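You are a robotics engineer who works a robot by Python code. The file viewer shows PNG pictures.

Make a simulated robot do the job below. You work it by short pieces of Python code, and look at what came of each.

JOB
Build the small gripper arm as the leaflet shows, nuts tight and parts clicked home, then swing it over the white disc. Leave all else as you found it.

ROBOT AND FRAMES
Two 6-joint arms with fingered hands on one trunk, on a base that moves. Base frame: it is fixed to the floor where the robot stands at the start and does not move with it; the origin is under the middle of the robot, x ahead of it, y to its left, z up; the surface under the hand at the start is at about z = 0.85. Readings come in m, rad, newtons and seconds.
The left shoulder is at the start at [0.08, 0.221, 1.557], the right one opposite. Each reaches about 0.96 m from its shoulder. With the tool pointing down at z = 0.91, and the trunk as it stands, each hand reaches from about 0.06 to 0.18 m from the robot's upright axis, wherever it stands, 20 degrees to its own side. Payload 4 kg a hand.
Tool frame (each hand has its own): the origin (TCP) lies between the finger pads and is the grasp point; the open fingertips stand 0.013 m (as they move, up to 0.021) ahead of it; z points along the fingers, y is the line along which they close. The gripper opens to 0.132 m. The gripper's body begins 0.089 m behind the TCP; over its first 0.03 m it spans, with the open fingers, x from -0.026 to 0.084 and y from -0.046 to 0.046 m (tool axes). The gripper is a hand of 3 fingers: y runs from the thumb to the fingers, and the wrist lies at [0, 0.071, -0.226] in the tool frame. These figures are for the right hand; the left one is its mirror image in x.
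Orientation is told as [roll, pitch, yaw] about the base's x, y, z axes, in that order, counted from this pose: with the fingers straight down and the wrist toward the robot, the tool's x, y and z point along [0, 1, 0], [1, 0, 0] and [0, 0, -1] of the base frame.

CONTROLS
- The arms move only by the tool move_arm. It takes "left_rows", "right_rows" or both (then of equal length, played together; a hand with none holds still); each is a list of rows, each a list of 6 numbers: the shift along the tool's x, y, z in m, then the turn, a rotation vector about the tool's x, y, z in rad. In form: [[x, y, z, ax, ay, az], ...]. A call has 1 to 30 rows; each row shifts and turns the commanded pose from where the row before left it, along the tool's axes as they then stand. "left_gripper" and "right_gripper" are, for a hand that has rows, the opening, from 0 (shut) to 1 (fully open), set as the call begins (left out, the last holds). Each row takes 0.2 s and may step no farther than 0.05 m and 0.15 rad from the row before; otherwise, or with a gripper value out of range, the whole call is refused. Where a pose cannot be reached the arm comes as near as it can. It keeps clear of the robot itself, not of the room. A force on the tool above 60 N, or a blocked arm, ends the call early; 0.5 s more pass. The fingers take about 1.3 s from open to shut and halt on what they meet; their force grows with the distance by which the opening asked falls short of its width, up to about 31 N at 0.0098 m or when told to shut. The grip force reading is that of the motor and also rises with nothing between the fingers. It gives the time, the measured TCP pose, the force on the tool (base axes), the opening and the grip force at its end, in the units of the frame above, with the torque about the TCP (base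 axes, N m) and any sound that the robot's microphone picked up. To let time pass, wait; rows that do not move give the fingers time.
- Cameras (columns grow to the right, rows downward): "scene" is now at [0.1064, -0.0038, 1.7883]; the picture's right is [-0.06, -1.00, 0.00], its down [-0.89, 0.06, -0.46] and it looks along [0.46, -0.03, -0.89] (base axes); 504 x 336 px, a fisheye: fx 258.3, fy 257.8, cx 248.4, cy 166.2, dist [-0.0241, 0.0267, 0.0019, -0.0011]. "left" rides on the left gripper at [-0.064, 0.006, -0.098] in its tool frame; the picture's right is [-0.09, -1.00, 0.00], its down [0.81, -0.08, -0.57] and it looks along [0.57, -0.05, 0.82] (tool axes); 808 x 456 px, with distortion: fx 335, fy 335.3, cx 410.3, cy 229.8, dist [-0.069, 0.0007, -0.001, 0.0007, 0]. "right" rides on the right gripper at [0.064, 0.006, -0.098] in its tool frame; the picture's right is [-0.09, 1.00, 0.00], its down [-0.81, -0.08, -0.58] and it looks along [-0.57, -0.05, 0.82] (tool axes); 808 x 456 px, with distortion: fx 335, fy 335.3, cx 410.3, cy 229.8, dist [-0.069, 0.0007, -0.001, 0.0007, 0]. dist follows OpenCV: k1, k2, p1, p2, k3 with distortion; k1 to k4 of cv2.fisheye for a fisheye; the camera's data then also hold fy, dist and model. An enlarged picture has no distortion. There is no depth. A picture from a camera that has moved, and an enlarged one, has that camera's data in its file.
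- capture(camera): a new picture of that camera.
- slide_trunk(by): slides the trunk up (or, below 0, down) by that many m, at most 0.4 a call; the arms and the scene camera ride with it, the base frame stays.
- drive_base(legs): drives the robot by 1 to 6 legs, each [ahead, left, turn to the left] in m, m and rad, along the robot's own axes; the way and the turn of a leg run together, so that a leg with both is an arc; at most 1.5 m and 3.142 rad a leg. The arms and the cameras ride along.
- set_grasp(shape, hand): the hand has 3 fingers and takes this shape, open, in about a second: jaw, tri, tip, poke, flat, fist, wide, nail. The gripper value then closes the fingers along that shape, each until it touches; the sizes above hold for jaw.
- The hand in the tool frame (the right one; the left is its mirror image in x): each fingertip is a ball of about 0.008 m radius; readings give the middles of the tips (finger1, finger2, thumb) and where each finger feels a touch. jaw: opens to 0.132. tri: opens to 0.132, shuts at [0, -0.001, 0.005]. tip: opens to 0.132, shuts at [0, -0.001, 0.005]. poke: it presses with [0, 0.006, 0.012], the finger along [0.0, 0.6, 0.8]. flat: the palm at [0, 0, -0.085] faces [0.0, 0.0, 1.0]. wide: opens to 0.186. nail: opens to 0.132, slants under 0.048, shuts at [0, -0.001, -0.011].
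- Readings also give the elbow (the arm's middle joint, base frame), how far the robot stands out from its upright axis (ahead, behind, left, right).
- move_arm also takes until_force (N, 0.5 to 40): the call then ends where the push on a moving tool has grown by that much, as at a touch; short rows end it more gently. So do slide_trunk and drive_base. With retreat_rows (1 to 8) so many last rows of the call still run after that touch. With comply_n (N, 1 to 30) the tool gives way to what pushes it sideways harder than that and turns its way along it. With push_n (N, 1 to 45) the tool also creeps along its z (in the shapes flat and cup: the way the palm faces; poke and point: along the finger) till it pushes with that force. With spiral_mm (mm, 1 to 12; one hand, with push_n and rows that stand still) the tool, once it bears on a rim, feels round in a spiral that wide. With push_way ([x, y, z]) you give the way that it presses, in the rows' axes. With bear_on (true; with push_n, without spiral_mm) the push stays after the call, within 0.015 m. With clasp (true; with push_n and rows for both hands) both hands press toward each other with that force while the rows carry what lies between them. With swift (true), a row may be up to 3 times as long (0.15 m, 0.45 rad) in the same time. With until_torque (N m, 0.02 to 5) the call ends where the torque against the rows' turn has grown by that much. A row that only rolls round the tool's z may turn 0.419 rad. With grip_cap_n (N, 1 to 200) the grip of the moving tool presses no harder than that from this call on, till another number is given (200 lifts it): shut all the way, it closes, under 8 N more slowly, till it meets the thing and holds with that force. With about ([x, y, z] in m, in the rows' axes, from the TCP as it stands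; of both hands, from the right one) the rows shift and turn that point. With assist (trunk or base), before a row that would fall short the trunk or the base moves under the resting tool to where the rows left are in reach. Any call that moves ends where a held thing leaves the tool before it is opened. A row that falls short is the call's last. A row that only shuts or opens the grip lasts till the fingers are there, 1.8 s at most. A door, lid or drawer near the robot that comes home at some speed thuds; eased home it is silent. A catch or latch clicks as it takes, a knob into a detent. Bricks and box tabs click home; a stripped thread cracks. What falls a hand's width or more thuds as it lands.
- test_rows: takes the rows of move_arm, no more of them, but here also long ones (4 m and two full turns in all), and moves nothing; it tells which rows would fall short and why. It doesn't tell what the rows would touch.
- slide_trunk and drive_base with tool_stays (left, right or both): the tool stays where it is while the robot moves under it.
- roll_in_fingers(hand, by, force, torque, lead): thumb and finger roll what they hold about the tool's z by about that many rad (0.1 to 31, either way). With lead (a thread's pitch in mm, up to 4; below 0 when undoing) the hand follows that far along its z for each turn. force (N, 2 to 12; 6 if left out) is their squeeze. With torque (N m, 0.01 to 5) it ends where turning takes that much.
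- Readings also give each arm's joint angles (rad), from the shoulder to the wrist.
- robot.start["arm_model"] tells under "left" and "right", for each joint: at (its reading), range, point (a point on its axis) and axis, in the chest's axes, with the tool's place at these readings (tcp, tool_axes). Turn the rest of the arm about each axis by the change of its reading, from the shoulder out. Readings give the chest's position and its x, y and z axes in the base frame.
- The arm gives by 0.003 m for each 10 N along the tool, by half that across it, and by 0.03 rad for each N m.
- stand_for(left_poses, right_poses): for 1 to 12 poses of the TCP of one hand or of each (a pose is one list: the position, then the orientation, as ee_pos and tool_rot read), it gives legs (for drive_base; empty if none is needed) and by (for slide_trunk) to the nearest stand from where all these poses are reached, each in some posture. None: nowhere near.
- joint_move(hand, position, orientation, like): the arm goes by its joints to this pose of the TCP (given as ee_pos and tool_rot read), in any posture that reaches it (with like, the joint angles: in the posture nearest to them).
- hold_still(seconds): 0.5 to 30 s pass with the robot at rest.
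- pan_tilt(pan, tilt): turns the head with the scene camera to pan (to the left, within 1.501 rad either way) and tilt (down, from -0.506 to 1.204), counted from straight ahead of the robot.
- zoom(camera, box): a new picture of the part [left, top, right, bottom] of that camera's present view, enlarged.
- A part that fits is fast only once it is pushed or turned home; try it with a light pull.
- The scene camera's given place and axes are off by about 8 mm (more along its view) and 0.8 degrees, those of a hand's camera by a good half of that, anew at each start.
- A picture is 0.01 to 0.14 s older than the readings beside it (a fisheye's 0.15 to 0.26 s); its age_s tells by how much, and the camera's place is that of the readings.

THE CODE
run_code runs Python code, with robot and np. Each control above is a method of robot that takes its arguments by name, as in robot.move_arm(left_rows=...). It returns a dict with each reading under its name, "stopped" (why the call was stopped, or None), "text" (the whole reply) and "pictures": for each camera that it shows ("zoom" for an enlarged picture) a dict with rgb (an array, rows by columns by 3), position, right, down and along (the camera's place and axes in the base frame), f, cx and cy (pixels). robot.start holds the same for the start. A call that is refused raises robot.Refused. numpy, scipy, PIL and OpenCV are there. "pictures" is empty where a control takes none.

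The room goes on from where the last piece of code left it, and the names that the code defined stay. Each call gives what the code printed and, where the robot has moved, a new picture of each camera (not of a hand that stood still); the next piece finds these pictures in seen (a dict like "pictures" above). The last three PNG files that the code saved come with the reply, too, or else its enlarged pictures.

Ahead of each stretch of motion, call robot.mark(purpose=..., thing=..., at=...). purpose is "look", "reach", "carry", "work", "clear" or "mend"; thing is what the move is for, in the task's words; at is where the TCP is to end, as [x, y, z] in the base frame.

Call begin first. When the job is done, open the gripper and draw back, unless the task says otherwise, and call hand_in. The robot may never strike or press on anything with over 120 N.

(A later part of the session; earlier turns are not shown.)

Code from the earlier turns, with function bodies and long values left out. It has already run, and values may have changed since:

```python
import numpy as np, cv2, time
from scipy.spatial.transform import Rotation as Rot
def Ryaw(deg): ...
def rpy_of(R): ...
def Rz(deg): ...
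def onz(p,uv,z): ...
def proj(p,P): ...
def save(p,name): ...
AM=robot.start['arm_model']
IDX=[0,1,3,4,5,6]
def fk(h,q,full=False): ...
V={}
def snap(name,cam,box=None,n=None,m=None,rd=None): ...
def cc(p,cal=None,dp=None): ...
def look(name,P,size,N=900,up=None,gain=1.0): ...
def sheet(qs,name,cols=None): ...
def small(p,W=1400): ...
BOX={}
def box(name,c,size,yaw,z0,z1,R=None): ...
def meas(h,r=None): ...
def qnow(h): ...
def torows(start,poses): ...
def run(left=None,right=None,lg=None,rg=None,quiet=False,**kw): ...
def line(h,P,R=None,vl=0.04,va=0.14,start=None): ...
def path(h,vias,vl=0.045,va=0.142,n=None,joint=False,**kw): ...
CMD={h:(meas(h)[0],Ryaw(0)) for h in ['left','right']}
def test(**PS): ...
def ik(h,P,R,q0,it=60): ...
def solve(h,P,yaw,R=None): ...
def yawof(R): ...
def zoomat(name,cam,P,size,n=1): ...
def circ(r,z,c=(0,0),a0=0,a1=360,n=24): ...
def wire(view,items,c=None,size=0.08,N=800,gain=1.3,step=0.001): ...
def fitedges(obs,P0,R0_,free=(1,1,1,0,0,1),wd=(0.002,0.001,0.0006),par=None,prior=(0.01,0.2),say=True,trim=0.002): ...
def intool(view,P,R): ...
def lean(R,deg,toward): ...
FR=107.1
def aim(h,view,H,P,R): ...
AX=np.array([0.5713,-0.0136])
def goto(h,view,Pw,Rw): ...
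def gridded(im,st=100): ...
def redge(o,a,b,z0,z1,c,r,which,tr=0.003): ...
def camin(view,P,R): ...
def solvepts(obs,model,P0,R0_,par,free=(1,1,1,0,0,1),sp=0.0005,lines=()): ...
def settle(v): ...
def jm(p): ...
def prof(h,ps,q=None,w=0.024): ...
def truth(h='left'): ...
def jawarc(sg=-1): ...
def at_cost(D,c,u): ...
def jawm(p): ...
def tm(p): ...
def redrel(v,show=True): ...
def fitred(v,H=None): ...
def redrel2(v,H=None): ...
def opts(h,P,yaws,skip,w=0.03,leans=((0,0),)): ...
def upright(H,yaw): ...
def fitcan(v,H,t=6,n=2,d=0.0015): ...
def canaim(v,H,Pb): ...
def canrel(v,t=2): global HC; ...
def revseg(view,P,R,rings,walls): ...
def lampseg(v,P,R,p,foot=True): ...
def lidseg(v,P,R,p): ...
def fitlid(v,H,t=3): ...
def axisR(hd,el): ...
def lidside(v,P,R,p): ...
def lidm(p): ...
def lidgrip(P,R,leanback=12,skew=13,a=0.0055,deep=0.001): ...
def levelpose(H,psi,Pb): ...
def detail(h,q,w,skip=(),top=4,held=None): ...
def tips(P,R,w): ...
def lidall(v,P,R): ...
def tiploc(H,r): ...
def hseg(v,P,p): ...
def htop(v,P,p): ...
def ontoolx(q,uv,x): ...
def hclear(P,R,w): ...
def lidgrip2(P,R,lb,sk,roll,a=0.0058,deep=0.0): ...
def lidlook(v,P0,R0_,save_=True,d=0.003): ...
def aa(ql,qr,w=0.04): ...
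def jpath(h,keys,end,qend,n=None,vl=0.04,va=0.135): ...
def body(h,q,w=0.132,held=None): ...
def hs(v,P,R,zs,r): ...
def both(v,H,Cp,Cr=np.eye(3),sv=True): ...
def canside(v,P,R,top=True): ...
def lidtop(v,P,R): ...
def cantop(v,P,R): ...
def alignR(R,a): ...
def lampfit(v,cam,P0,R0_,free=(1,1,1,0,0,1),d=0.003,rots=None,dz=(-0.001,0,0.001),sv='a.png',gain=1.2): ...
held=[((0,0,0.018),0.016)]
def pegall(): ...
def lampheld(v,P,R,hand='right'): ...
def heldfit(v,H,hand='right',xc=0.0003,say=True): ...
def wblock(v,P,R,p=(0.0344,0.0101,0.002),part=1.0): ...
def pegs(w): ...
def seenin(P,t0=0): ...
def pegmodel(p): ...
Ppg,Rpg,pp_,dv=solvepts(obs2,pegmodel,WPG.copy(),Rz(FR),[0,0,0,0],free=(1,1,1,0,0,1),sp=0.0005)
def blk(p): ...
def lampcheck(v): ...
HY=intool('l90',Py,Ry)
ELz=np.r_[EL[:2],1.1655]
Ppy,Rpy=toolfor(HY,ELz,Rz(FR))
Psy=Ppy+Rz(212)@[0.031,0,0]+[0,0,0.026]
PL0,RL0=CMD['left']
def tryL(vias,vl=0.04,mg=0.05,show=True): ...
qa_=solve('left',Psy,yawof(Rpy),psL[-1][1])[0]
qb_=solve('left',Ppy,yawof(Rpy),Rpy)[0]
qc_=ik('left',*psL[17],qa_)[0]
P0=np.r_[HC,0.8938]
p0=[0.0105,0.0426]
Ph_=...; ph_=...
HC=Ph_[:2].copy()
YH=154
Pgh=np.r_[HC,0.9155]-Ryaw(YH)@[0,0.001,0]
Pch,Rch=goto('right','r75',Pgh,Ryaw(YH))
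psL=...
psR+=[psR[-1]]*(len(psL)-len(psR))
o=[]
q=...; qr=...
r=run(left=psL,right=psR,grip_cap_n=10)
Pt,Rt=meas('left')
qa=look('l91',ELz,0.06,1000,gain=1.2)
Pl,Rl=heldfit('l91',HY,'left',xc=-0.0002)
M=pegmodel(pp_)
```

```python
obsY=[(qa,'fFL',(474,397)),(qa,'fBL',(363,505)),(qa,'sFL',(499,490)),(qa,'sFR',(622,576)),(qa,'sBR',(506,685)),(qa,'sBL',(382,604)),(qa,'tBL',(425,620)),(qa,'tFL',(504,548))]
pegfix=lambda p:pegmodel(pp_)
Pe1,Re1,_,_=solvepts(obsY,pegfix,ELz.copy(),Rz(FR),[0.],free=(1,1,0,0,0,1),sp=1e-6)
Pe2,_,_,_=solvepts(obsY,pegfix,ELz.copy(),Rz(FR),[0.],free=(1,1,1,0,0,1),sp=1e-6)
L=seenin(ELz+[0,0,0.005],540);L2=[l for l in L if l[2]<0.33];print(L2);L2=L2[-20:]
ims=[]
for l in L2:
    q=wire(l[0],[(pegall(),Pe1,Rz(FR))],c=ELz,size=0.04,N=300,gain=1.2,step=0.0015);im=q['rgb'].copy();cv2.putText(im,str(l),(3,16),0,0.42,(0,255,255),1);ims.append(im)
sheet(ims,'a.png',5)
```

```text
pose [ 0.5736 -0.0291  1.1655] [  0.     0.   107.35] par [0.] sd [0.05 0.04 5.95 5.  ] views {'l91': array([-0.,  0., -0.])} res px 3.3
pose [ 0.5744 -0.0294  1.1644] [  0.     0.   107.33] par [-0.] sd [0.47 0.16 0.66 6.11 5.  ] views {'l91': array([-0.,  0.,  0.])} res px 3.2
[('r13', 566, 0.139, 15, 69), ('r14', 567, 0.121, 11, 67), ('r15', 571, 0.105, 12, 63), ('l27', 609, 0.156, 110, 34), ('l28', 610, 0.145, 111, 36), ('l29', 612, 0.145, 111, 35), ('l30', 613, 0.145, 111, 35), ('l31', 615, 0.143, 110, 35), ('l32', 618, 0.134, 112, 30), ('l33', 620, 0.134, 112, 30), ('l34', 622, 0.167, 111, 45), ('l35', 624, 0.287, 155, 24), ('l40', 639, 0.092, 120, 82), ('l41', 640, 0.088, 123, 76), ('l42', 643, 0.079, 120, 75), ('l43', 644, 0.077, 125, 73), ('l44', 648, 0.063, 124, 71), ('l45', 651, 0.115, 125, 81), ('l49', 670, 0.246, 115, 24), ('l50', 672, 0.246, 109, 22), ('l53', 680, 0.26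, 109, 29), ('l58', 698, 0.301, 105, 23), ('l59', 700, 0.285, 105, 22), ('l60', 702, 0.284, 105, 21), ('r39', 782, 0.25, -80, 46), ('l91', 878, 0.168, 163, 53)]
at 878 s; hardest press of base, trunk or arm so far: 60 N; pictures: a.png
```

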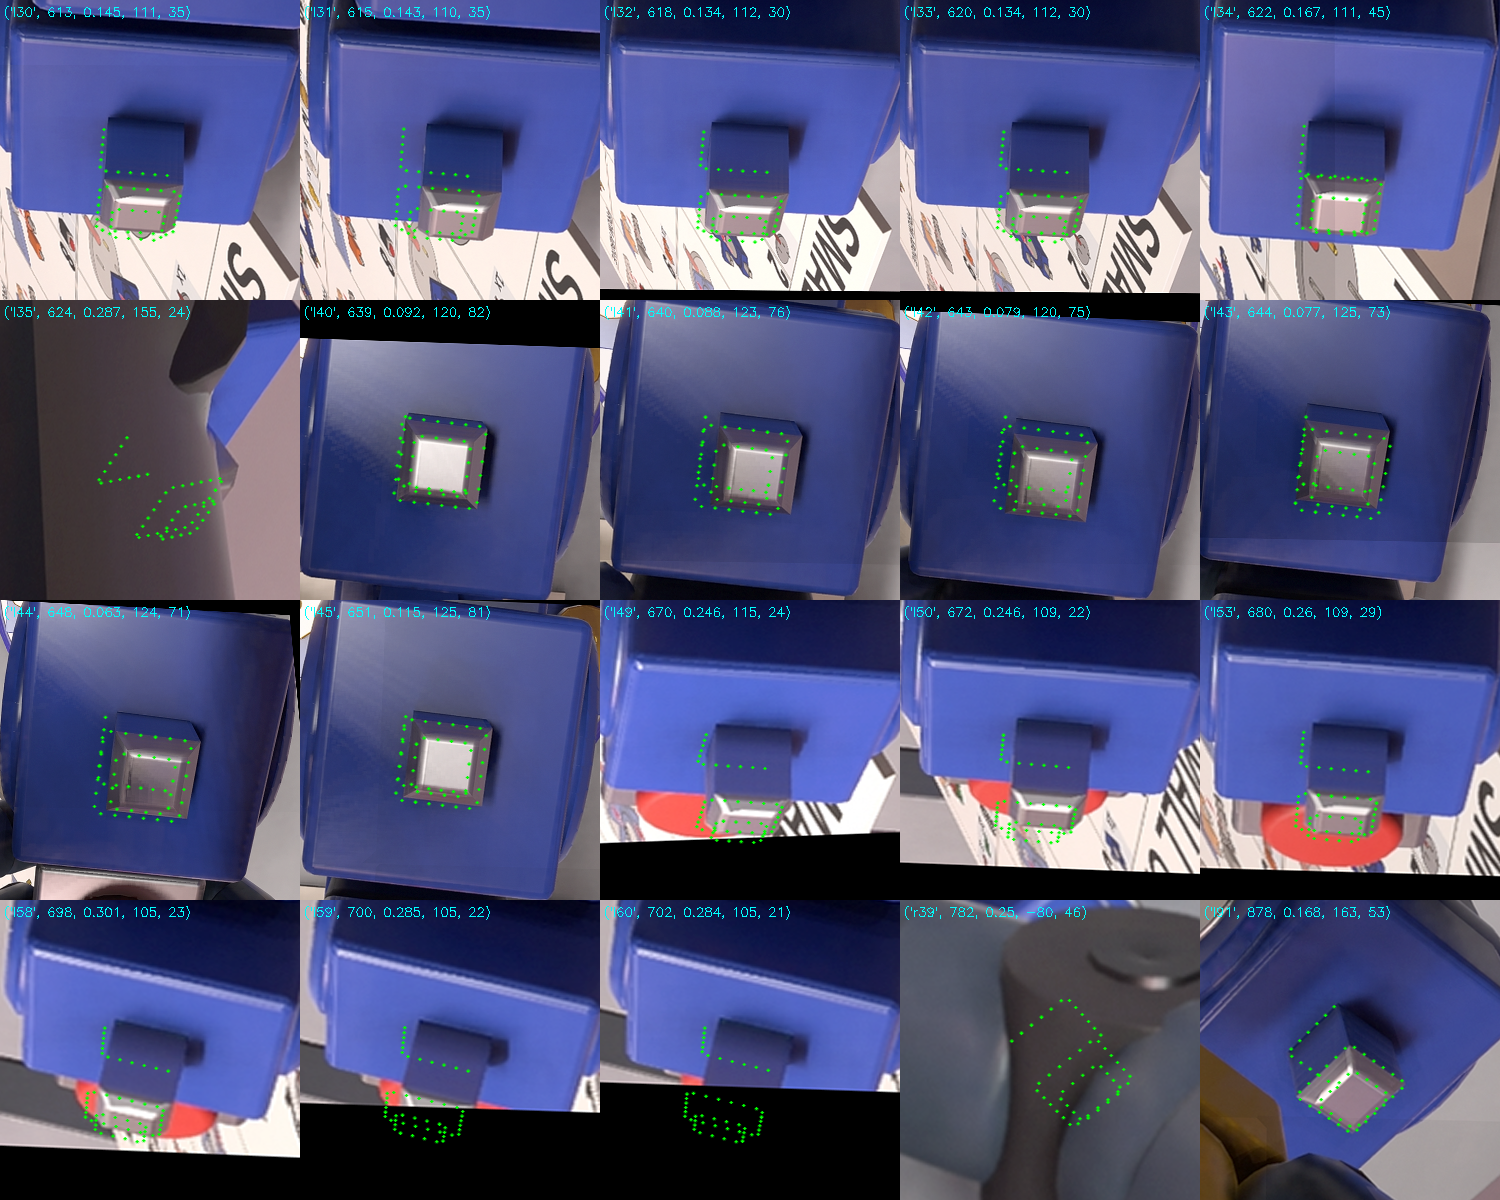

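```python
def eblk(v,P,R,p):
    o=camin(v,P,R);m=lambda s,u:s[0]+(s[1]-s[0])*u
    t3,v0=redge(o,2*p[0],2*p[1],-0.059,0,(0,0),0.002,['t3','v0'])
    return [(m(t3,.82),m(t3,1)),(m(v0,.86),m(v0,1)),((p[2],-0.014,-0.0015),(p[2],-0.002,-0.0015)),((0.014,p[3],-0.0005),(-0.004,p[3],-0.0005))]
_,_,pe=fitedges([('l91',lambda p:eblk('l91',Pe2,Re1,p))],Pe2,Re1,free=(0,0,0,0,0,0),par=[0.02,0.018,0.02,0.0165],wd=(0.0012,0.0006,0.0004),trim=0.0005)
save(wire('l91',[(eblk('l91',Pe2,Re1,pe),Pe2,Re1)],c=Pe2,size=0.06,N=900,gain=1.2),'a.png')
HY=intool('l91',Pl,Rl)
for dz in (0.0145,0.009,0):
  for ln in (0,1.5,3):
    P_,R_=aim('left','l91',HY,Pe2+[0,0,dz],lean(Re1,ln,140));q,ok,m=ik('left',P_,R_,qnow('left'));print(dz,ln,np.degrees(rpy_of(R_)).round(1),round(m,3),q[IDX].round(2),aa(q,qnow('right'))[0])
print(AM['left']['range'][5],qnow('left'),ik('left',*CMD['left'],qnow('left'))[0])
```

```text
fit [ 0.5744 -0.0294  1.1644] rpy [  0.     0.   107.35] par [19.8  17.6  19.9  16.57] rms mm 0.00
0.0145 0 [   1.8   -0.1 -131.4] 0.022 [-0.75  0.41  1.81 -0.77 -1.98 -2.05] 0.025
0.0145 1.5 [   3.3   -0.  -131.4] 0.035 [-0.75  0.39  1.84 -0.76 -1.97 -2.03] 0.025
0.0145 3 [   4.8   -0.  -131.4] 0.048 [-0.75  0.37  1.86 -0.75 -1.96 -2.02] 0.025
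0.009 0 [   1.8   -0.1 -131.4] 0.032 [-0.75  0.4   1.8  -0.76 -1.97 -2.03] 0.024
0.009 1.5 [   3.3   -0.  -131.4] 0.045 [-0.75  0.38  1.83 -0.76 -1.96 -2.02] 0.024
0.009 3 [   4.8   -0.  -131.4] 0.059 [-0.75  0.37  1.85 -0.75 -1.95 -2.01] 0.024
0 0 [   1.8   -0.1 -131.4] 0.049 [-0.75  0.39  1.79 -0.76 -1.96 -2.02] 0.022
0 1.5 [   3.3   -0.  -131.4] 0.062 [-0.75  0.37  1.82 -0.75 -1.95 -2.  ] 0.022
0 3 [   4.8   -0.  -131.4] 0.076 [-0.75  0.35  1.84 -0.74 -1.93 -1.99] 0.023
[-2.00713, 2.00713] [-0.846  0.312  0.     1.991 -0.829 -1.974 -1.979] [-0.8389  0.3178  0.      1.9719 -0.83   -1.9605 -1.9812]
at 878 s; hardest press of base, trunk or arm so far: 60 N; pictures: a.png
```

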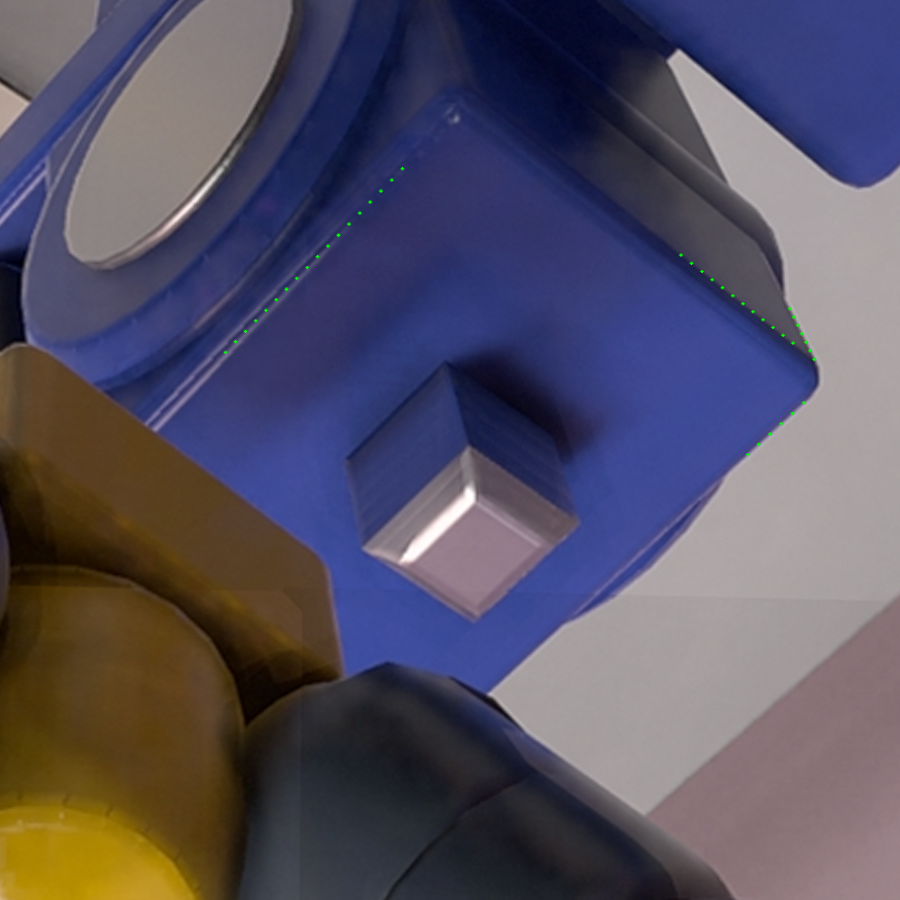

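```python
Pc_t,Rc_t=aim('left','l91',HY,Pe2+[0,0,0.0145],lean(Re1,2,140));P0_,R0c=CMD['left']
Rm=Rot.from_rotvec(Rot.from_matrix(Rc_t@R0c.T).as_rotvec()*0.6).as_matrix()@R0c
ps=path('left',[(P0_+(Pc_t-P0_)*[0.72,0.72,0.5],Rm),(Pc_t,Rc_t)],vl=0.008)
t_=robot.test_rows(left_rows=torows(CMD['left'],ps))['text'];print(t_[:200]);assert 'every row is in reach' in t_
r=run(left=ps,until_force=3);print('lean' in r['text'])
def ycheck(v):
    Pt,Rt=meas('left');zoomat(v,'left',Pt+Rt@[-0.005,0,0.025],0.085,n=1);settle(v)
    Pl,Rl=heldfit(v,HY,'left',xc=-0.0002)
    Pp2,Rp2,_=fitedges([(v,eblk(v,Pe2,Re1,pe))],Pe2,Re1,free=(1,1,0,0,0,0),wd=(0.0015,0.0007,0.0004),trim=0.0005)
    print('peg - lamp, model axes',Rz(-FR)@(Pp2-Pl)*1000,'by world',Rz(-FR)@(Pe2-Pl)*1000)
    save(wire(v,[(lampheld(v,Pl,Rl,'left'),Pl,Rl),(eblk(v,Pe2,Re1,pe),Pp2,Rp2)],c=Pl+[0,0,0.0],size=0.07,N=1000,gain=1.3),'a.png');return Pl,Rl
Pl,Rl=ycheck('l92')
```

```text
every row is in reach
left fingertips at the last pose, as now bent (base frame): [[0.558, -0.029, 1.203], [0.577, -0.044, 1.204], [0.585, -0.016, 1.205]]
t=880.5 stopped: None {'left_touch': [[-0.0078, 0.007, 0.0075], [0.0075, 0.0067, 0.0061], [-0.0012, -0.0105, 0.0053]], "left joints allow a turn about the tool's z of": [1.222, 0.0], 'hardest press of base, trunk or arm so far': '60 N', 'stops so far': 1}
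  left [ 0.5747 -0.0273  1.2085] [   3.95   -0.34 -131.38] err mm [-1.6  1.   1.9] F [0.6, -0.1, -0.5] M [0.02, 0.0, -0.01] w 0.0117 grip 7.1 q [-0.76  0.38  1.86 -0.76 -1.98 -2.03] chest z 1.5853
False
free fit: axis at 21.5 [-0.0005  0.0011  0.0076]
l92 lamp [ 0.5742 -0.0282  1.1794] [ -1.46   1.17 107.26] in tool [-0.0011  0.0008  0.0294] axis [ 0.039  0.016 -0.999]
fit [ 0.5738 -0.0286  1.1644] rpy [  0.     0.   107.35] par [] rms mm 0.03
peg - lamp, model axes [ -0.1958   0.5062 -15.0194] by world [ -1.132    0.1375 -15.0194]
at 880 s; hardest press of base, trunk or arm so far: 60 N; pictures: scene, left, a.png
```

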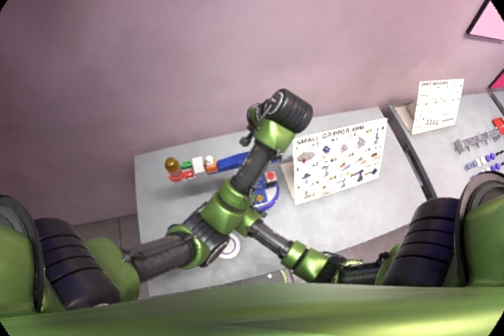

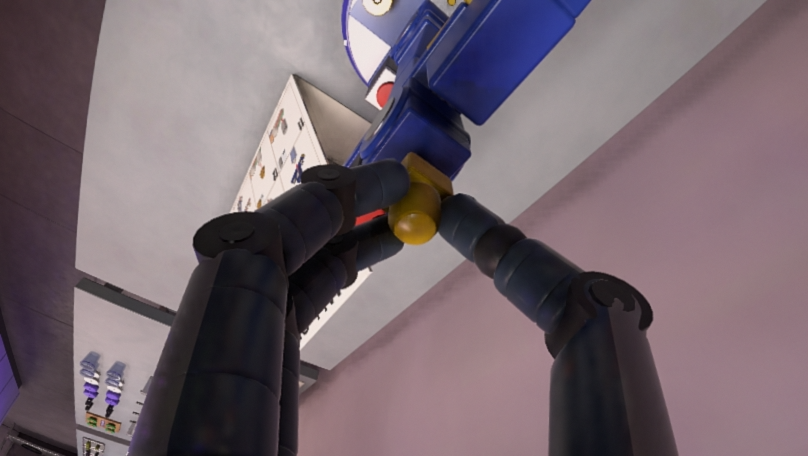

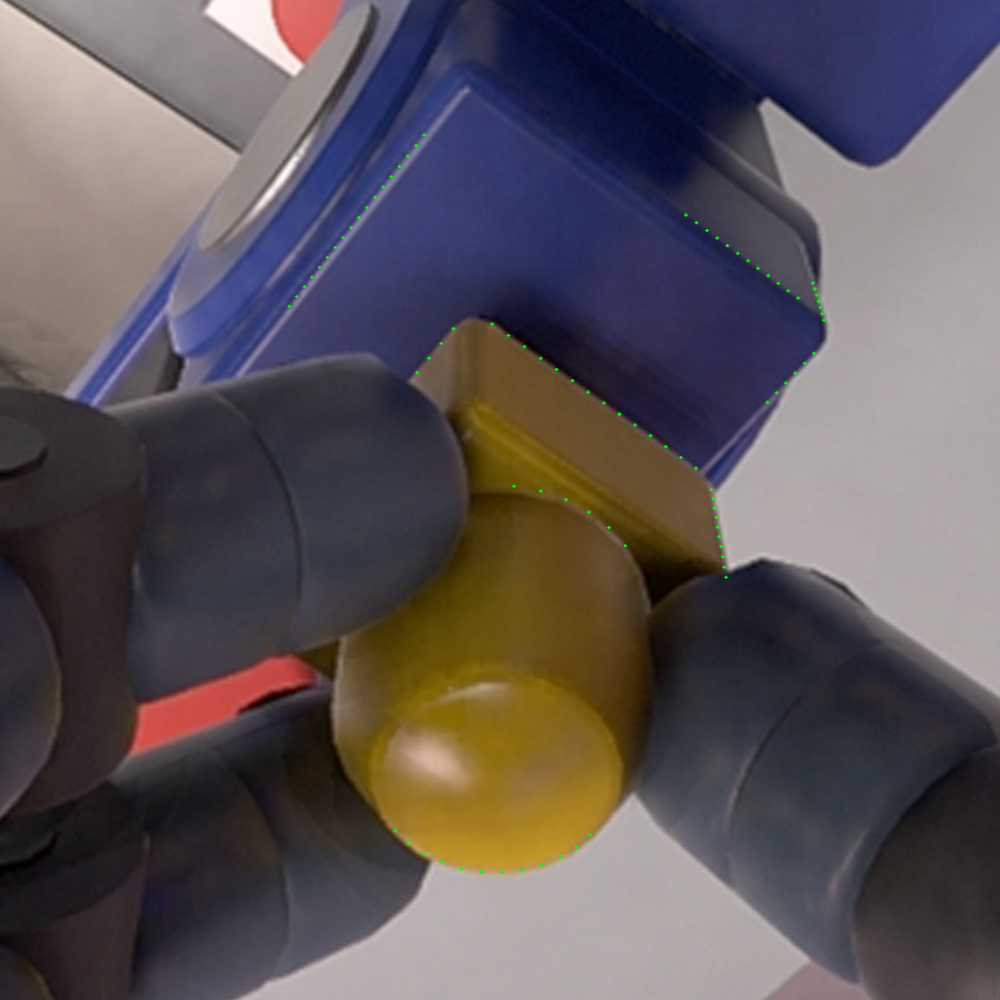

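```python
HY=intool('l92',Pl,Rl);tgt=Pl+Rz(FR)@[-0.0004,0.0004,0]
ps=[]
for i in range(13):
    ps.append(aim('left','l92',HY,tgt+[0,0,-0.0013*(i+1)],lean(Re1,1.9*max(0,1-(i+1)/9)+0.2,140)))
q=ik('left',*ps[-1],qnow('left'))[0];print(detail('left',q,0.012,skip=('m_elq',),top=3),BOX['m_motB'][0][2]+BOX['m_motB'][2][2])
robot.mark(purpose='work',thing='yellow lamp',at=[float(x) for x in ps[-1][0]])
r=run(left=ps,until_force=3);print(r.get('heard'))
Pl,Rl=ycheck('l93')
```

```text
[(0.0084, 'm_el', 'tip', array([ 0.559, -0.032,  1.184])), (0.0185, 'm_motB', 'tip', array([ 0.577, -0.048,  1.185])), (0.03, 'm_fore', 'tip', array([ 0.586, -0.019,  1.185]))] 1.16
t=883.9 stopped: stopped in row 13 (left hand): the force on the tool changed by as much as was asked; the commanded pose now lies on the row's line, as far along as the tool got {'left_touch': [[-0.008, 0.0084, 0.0077], [0.007, 0.0081, 0.0098], [-0.0015, -0.0113, 0.005]], "left joints allow a turn about the tool's z of": [1.222, 0.0], 'hardest press of base, trunk or arm so far': '60 N', 'stops so far': 1, 'stopped in row 13 (left hand)': "the force on the tool changed by as much as was asked; the commanded pose now lies on the row's line, as far along as the tool got"}
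  left [ 0.5762 -0.0283  1.1928] [   2.75   -0.92 -131.21] err mm [-0.7  0.7  3.1] F [1.8, -2.4, 0.6] M [-0.04, -0.04, 0.0] w 0.0107 grip 10.3 q [-0.75  0.37  1.83 -0.75 -1.96 -2.01] chest z 1.5858
None
free fit: axis at 21.5 [-0.0011  0.0011  0.0066]
l93 lamp [ 0.5756 -0.0295  1.1639] [ -1.7    2.25 107.69] in tool [-0.0005  0.0006  0.0292] axis [ 0.     0.019 -1.   ]
fit [ 0.575  -0.0288  1.1644] rpy [  0.     0.   107.35] par [] rms mm 0.02
peg - lamp, model axes [0.8643 0.4106 0.5484] by world [0.4614 1.1239 0.5484]
at 884 s; hardest press of base, trunk or arm so far: 60 N; pictures: scene, left, a.png
```

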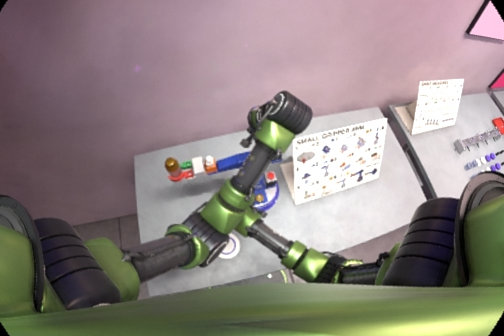

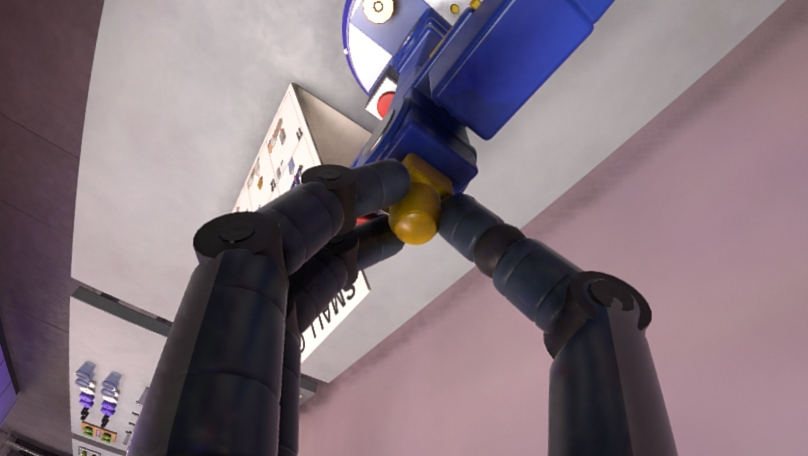

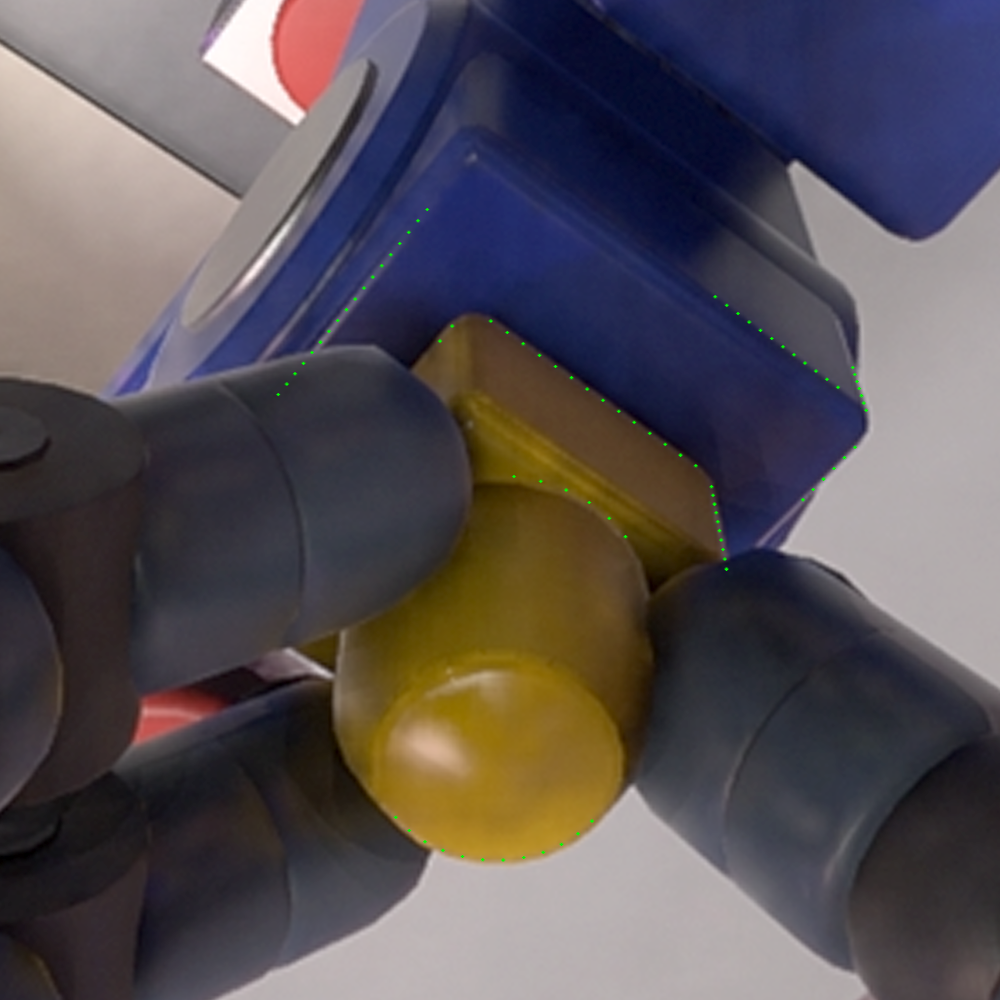

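```python
P0_,R0c=CMD['left'];CMD['left']=(np.r_[P0_[:2],1.1908],R0c);P0_=CMD['left'][0];d=np.array([0.0004,-0.0005,0])
r=run(left=[(P0_+d+[0,0,-0.0008*(i+1)],R0c) for i in range(6)],until_force=8);print(r.get('heard'))
```

```text
t=885.4 stopped: None {'left_touch': [[-0.0076, 0.0078, 0.0074], [0.0066, 0.0076, 0.0079], [-0.0004, -0.0097, 0.0061]], "left joints allow a turn about the tool's z of": [1.222, 0.0], 'heard': 'snap', 'hardest press of base, trunk or arm so far': '60 N', 'stops so far': 1}
  left [ 0.5763 -0.0285  1.191 ] [   2.69   -1.09 -131.15] err mm [-1.  1.  5.] F [2.4, -1.5, 6.6] M [0.0, 0.0, -0.01] w 0.0106 grip 10.2 q [-0.75  0.38  1.82 -0.74 -1.96 -2.  ] chest z 1.5866
snap
at 885 s; hardest press of base, trunk or arm so far: 60 N; pictures: scene
```

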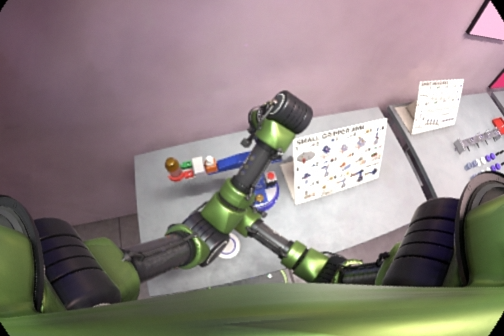

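```python
P0_,R0c=CMD['left'];Pn=P0_+[0.0004,-0.0004,0.0072]
r=run(left=line('left',Pn,vl=0.003)+[(Pn,R0c)]*2);print(r.get('heard'),r.get('left_mean force'))
Pl,Rl=ycheck('l94')
```

```text
t=886.7 stopped: None {'left_mean force': [2.07, -1.33, -7.13], 'left_touch': [[-0.0063, 0.0068, 0.0072], [0.0072, 0.0073, 0.0085], [-0.001, -0.0084, 0.0035]], 'right_mean force': [0.15, -0.1, -0.27], "left joints allow a turn about the tool's z of": [1.222, 0.0], 'hardest press of base, trunk or arm so far': '60 N', 'stops so far': 1}
  left [ 0.5758 -0.029   1.1923] [   2.41   -1.03 -131.15] err mm [-1.9  0.9 -0.9] F [1.8, -1.2, -8.6] M [-0.03, 0.01, -0.05] w 0.01 grip 9.8 q [-0.75  0.38  1.82 -0.75 -1.97 -2.01] chest z 1.5848
None [2.07, -1.33, -7.13]
free fit: axis at 21.5 [-0.0011  0.0009  0.0076]
l94 lamp [ 0.5754 -0.0295  1.1624] [ -1.2    1.03 107.8 ] in tool [-0.0008  0.0003  0.0301] axis [ 0.015  0.028 -1.   ]
fit [ 0.5743 -0.0287  1.1644] rpy [  0.     0.   107.35] par [] rms mm 0.03
peg - lamp, model axes [1.0523 0.7709 1.982 ] by world [0.4068 0.8534 1.982 ]
at 887 s; hardest press of base, trunk or arm so far: 60 N; pictures: scene, a.png
```

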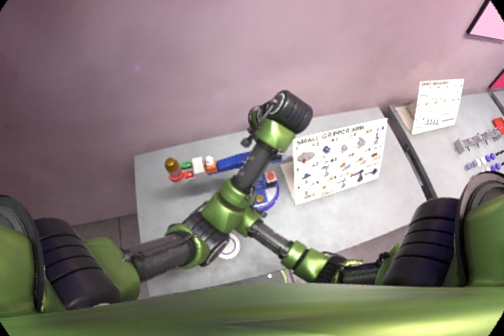

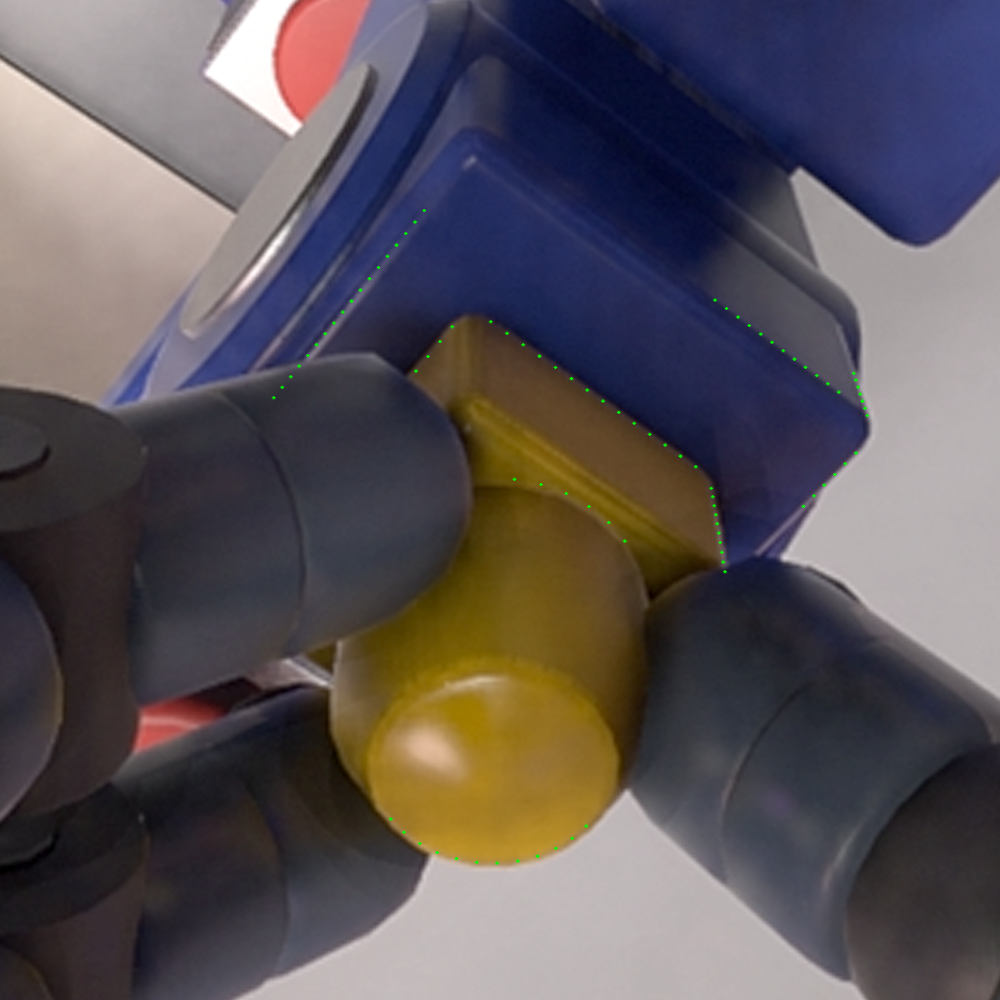

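```python
box('m_yellow',Pl,(0.0215,0.0215),FR,1.164,1.197)
P0_,R0c=CMD['left'];Ppark=np.array([0.43,0.44,1.18]);Rpark=lean(Ryaw(-128),8,170)
held=None
psL=tryL([(P0_+[-0.001,0.001,0.028],lean(R0c,3,140)),((0.572,0.03,1.243),lean(Ryaw(-132),9,150)),((0.575,0.16,1.258),lean(Ryaw(-132),10,165)),((0.535,0.31,1.258),lean(Ryaw(-130),10,175)),(Ppark,Rpark)],vl=0.04,show=False)
q=qnow('left');o=[]
for P,R in psL:
    q,ok,m=ik('left',P,R,q);o.append((round(float(m),2),aa(q,qnow('right'))[0])+detail('left',q,0.036,top=1,skip=('table',))[0][:3])
print(o);qpark=q;print(fk('left',q,True)[3][[2,4]])
BOX0=dict(BOX)
def turned(a):
    for k,(c,R,h) in BOX0.items():
        if k.startswith('m_') or k in('handle','studs'):BOX[k]=(np.r_[AX,0]+Rz(a)@(c-np.r_[AX,0]),Rz(a)@R,h)
qr=qnow('right');Pr,Rr=CMD['right']
for a in range(0,56,5):
    turned(a);qr,ok,m=ik('right',np.r_[AX,0]+Rz(a)@(Pr-np.r_[AX,0]),Rz(a*0.92)@Rr,qr)
    print(a,round(m,2),[d[:3] for d in detail('right',qr,0.015,top=2,skip=('handle','turntable'))],detail('left',qpark,0.036,top=1)[0][:3])
turned(0);test(left=psL)
```

```text
[(0.05, 0.024, 0.0056, 'm_yellow', 'tip'), (0.05, 0.029, 0.0168, 'm_yellow', 'tip'), (0.05, 0.033, 0.0292, 'm_yellow', 'tip'), (0.05, 0.038, 0.0493, 'm_yellow', 'tip'), (0.08, 0.046, 0.0597, 'm_white', 'tip'), (0.1, 0.056, 0.0451, 'm_white', 'tip'), (0.13, 0.069, 0.0479, 'm_white', 'tip'), (0.16, 0.083, 0.0357, 'm_lid', 'tip'), (0.19, 0.098, 0.021, 'm_lid', 'tip'), (0.19, 0.112, 0.0204, 'm_lid', 'tip'), (0.16, 0.125, 0.0349, 'm_lid', 'tip'), (0.14, 0.138, 0.058, 'm_lid', 'tip'), (0.14, 0.151, 0.0847, 'm_lid', 'tip'), (0.14, 0.163, 0.1091, 'm_lid', 'finger'), (0.16, 0.172, 0.1317, 'm_lid', 'finger'), (0.11, 0.176, 0.1477, 'm_lid', 'finger'), (0.1, 0.177, 0.1525, 'm_red', 'tip')]
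[[0.1364 0.2054 1.2085]
 [0.3558 0.3897 1.3989]]
0 0.6 [(0.0317, 'm_sh', 'finger'), (0.0399, 'm_col', 'finger')] (0.1525, 'm_red', 'tip')
5 0.66 [(0.0319, 'm_sh', 'finger'), (0.0401, 'm_col', 'finger')] (0.1539, 'm_red', 'tip')
10 0.72 [(0.032, 'm_sh', 'finger'), (0.0402, 'm_col', 'finger')] (0.1531, 'm_green', 'tip')
15 0.79 [(0.0322, 'm_sh', 'finger'), (0.0403, 'm_col', 'finger')] (0.1536, 'm_lid', 'fore')
20 0.85 [(0.0324, 'm_sh', 'finger'), (0.0404, 'm_col', 'finger')] (0.1452, 'm_lid', 'fore')
25 0.83 [(0.0326, 'm_sh', 'finger'), (0.0406, 'm_col', 'finger')] (0.1415, 'm_lid', 'fore')
30 0.8 [(0.0327, 'm_sh', 'finger'), (0.0407, 'm_col', 'finger')] (0.1392, 'm_lid', 'fore')
35 0.67 [(0.0329, 'm_sh', 'finger'), (0.0409, 'm_col', 'finger')] (0.1375, 'm_red', 'elbow')
40 0.51 [(0.0331, 'm_sh', 'finger'), (0.041, 'm_col', 'finger')] (0.1359, 'm_red', 'elbow')
45 0.33 [(0.0333, 'm_sh', 'finger'), (0.041, 'studs', 'tip')] (0.1375, 'm_red', 'elbow')
50 0.14 [(0.0335, 'm_sh', 'finger'), (0.041, 'studs', 'tip')] (0.1373, 'm_green', 'elbow')
55 -0.07 [(0.0337, 'm_sh', 'finger'), (0.0409, 'studs', 'tip')] (0.1374, 'm_green', 'elbow')
every row is in reach
at 887 s; hardest press of base, trunk or arm so far: 60 N; pictures: scene
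```

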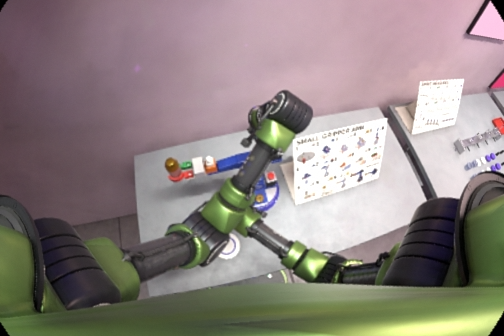

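```python
robot.mark(purpose='clear',thing='yellow lamp',at=[float(x) for x in Ppark])
r=run(left=[(P0_-[0,0,0.002],R0c)]*2,lg=0.038/0.132)
r=run(left=psL);print(r.get('heard'),'lean' in r['text'])
snap('s20','scene');save(small(V['s20'],1500),'a.png')
```

```text
t=887.9 stopped: None {"left joints allow a turn about the tool's z of": [1.222, 0.0], 'hardest press of base, trunk or arm so far': '60 N', 'stops so far': 1}
  left [ 0.5763 -0.0286  1.1939] [   2.58   -1.03 -131.21] err mm [-1.4  1.3  2.7] F [0.3, -0.5, -0.9] M [0.01, 0.0, 0.02] w 0.0376 grip 0.0 q [-0.75  0.38  1.82 -0.75 -1.97 -2.01] chest z 1.586
t=892.4 stopped: None {"left joints allow a turn about the tool's z of": [0.0, -1.047], 'hardest press of base, trunk or arm so far': '60 N', 'stops so far': 1}
  left [0.4256 0.4411 1.179 ] [   7.45    3.38 -127.54] err mm [-4.4  1.1 -1. ] F [0.3, 0.3, -0.7] M [0.0, 0.01, 0.01] w 0.0387 grip 0.1 q [ 0.61 -0.14  2.4  -0.04 -1.5  -2.91] chest z 1.5854
None False
at 892 s; hardest press of base, trunk or arm so far: 60 N; pictures: scene, left, a.png
```

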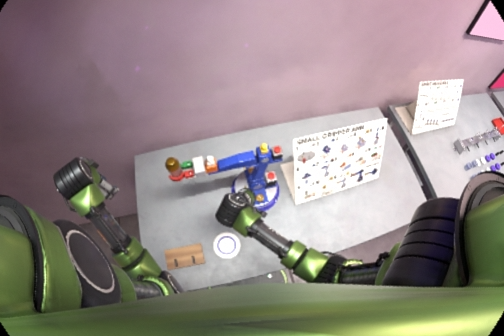

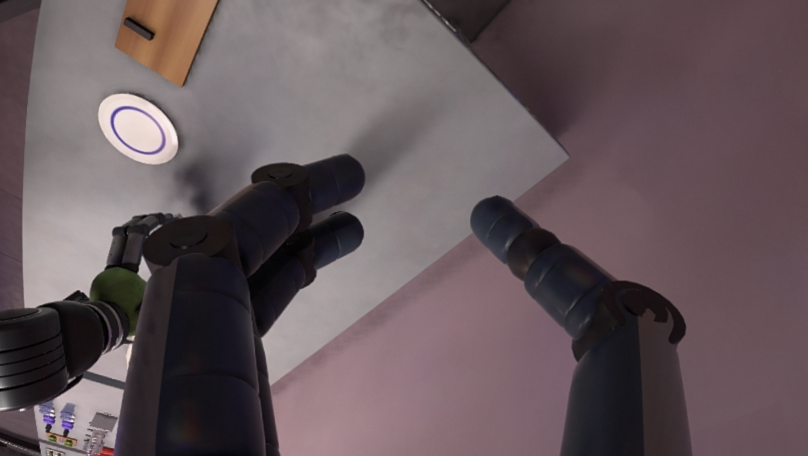

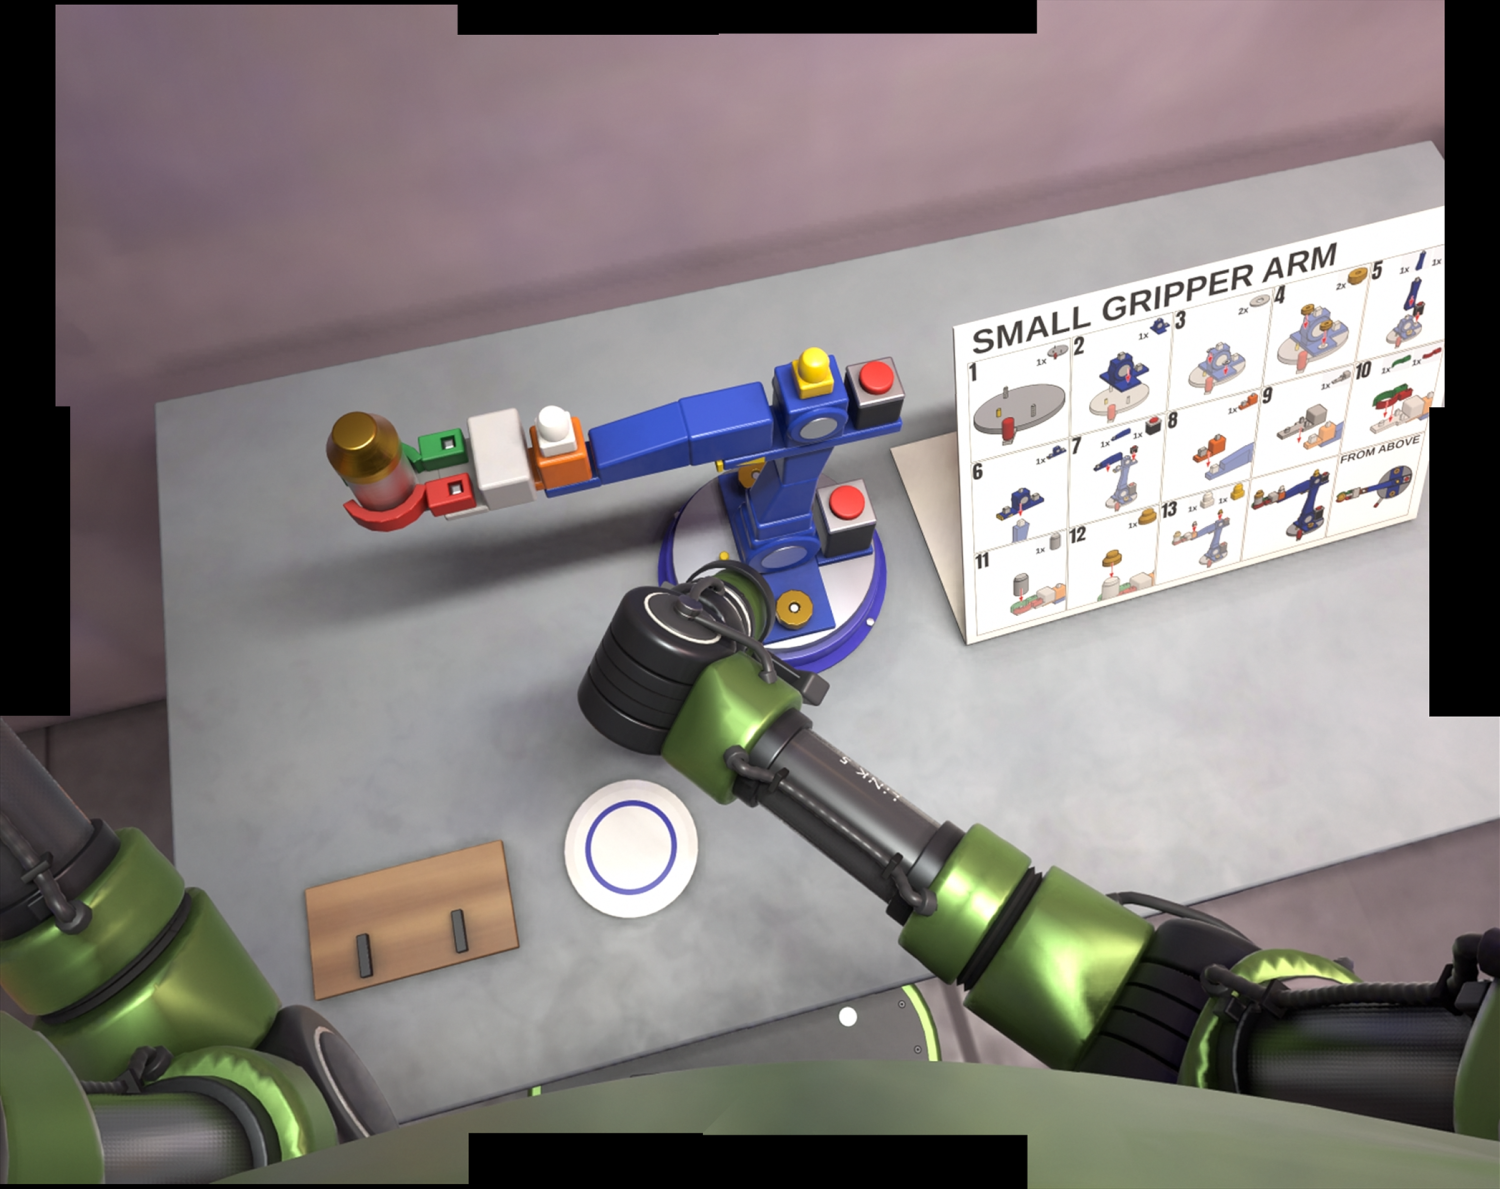

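```python
p=cc('s20');s=p['rgb'].shape[1]/1500
crop=p['rgb'][int(410*s):int(640*s),int(1130*s):int(1450*s)];crop=cv2.resize(crop,(1200,int(1200*crop.shape[0]/crop.shape[1])),interpolation=cv2.INTER_CUBIC);save(crop,'a.png')
Pdot=onz(p,np.array([848,1017.])*s,0.3);print(Pdot)
ims=[]
for k in ['s10','s11','s13','s14','s15','s20']:
    try: im=look(k,Pdot,0.35,330)['rgb'].copy();cv2.putText(im,k+' %d'%V[k]['rd']['clock'],(3,16),0,0.5,(0,255,255),1);ims.append(im)
    except Exception as e: print(k,e)
sheet(ims,'b.png',3)
snap('r76','right');settle('r76')
D0=np.array([0.3364,0.0861,0.8543])
for v in ('r76','r52','s20','s16'):
    Pd,_,pd=fitedges([(v,lambda p:circ(p[0],0,n=36))],D0,np.eye(3),free=(1,1,0,0,0,0),par=[0.034],wd=(0.004,0.002,0.001),say=False);print(v,Pd,pd,np.degrees(np.arctan2(*(Pd[:2]-AX)[::-1])),np.hypot(*(Pd[:2]-AX)))
    if v=='r76':save(wire(v,[(circ(pd[0],0,n=36),Pd,np.eye(3))],size=0.12,N=600),'c.png')
```

```text
[ 0.2503 -0.1286  0.3   ]
r76 [0.3363 0.0857 0.8543] [0.0356] 157.1018757731928 0.2550859024128397
r52 [0.3352 0.087  0.8543] [0.0337] 156.92557212144678 0.25665833310571035
s20 [0.3366 0.0863 0.8543] [0.0352] 156.9514825993243 0.2550748468799181
s16 [0.3366 0.0863 0.8543] [0.0353] 156.94897182781813 0.2550403839551773
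at 892 s; hardest press of base, trunk or arm so far: 60 N; pictures: a.png, b.png, c.png
```

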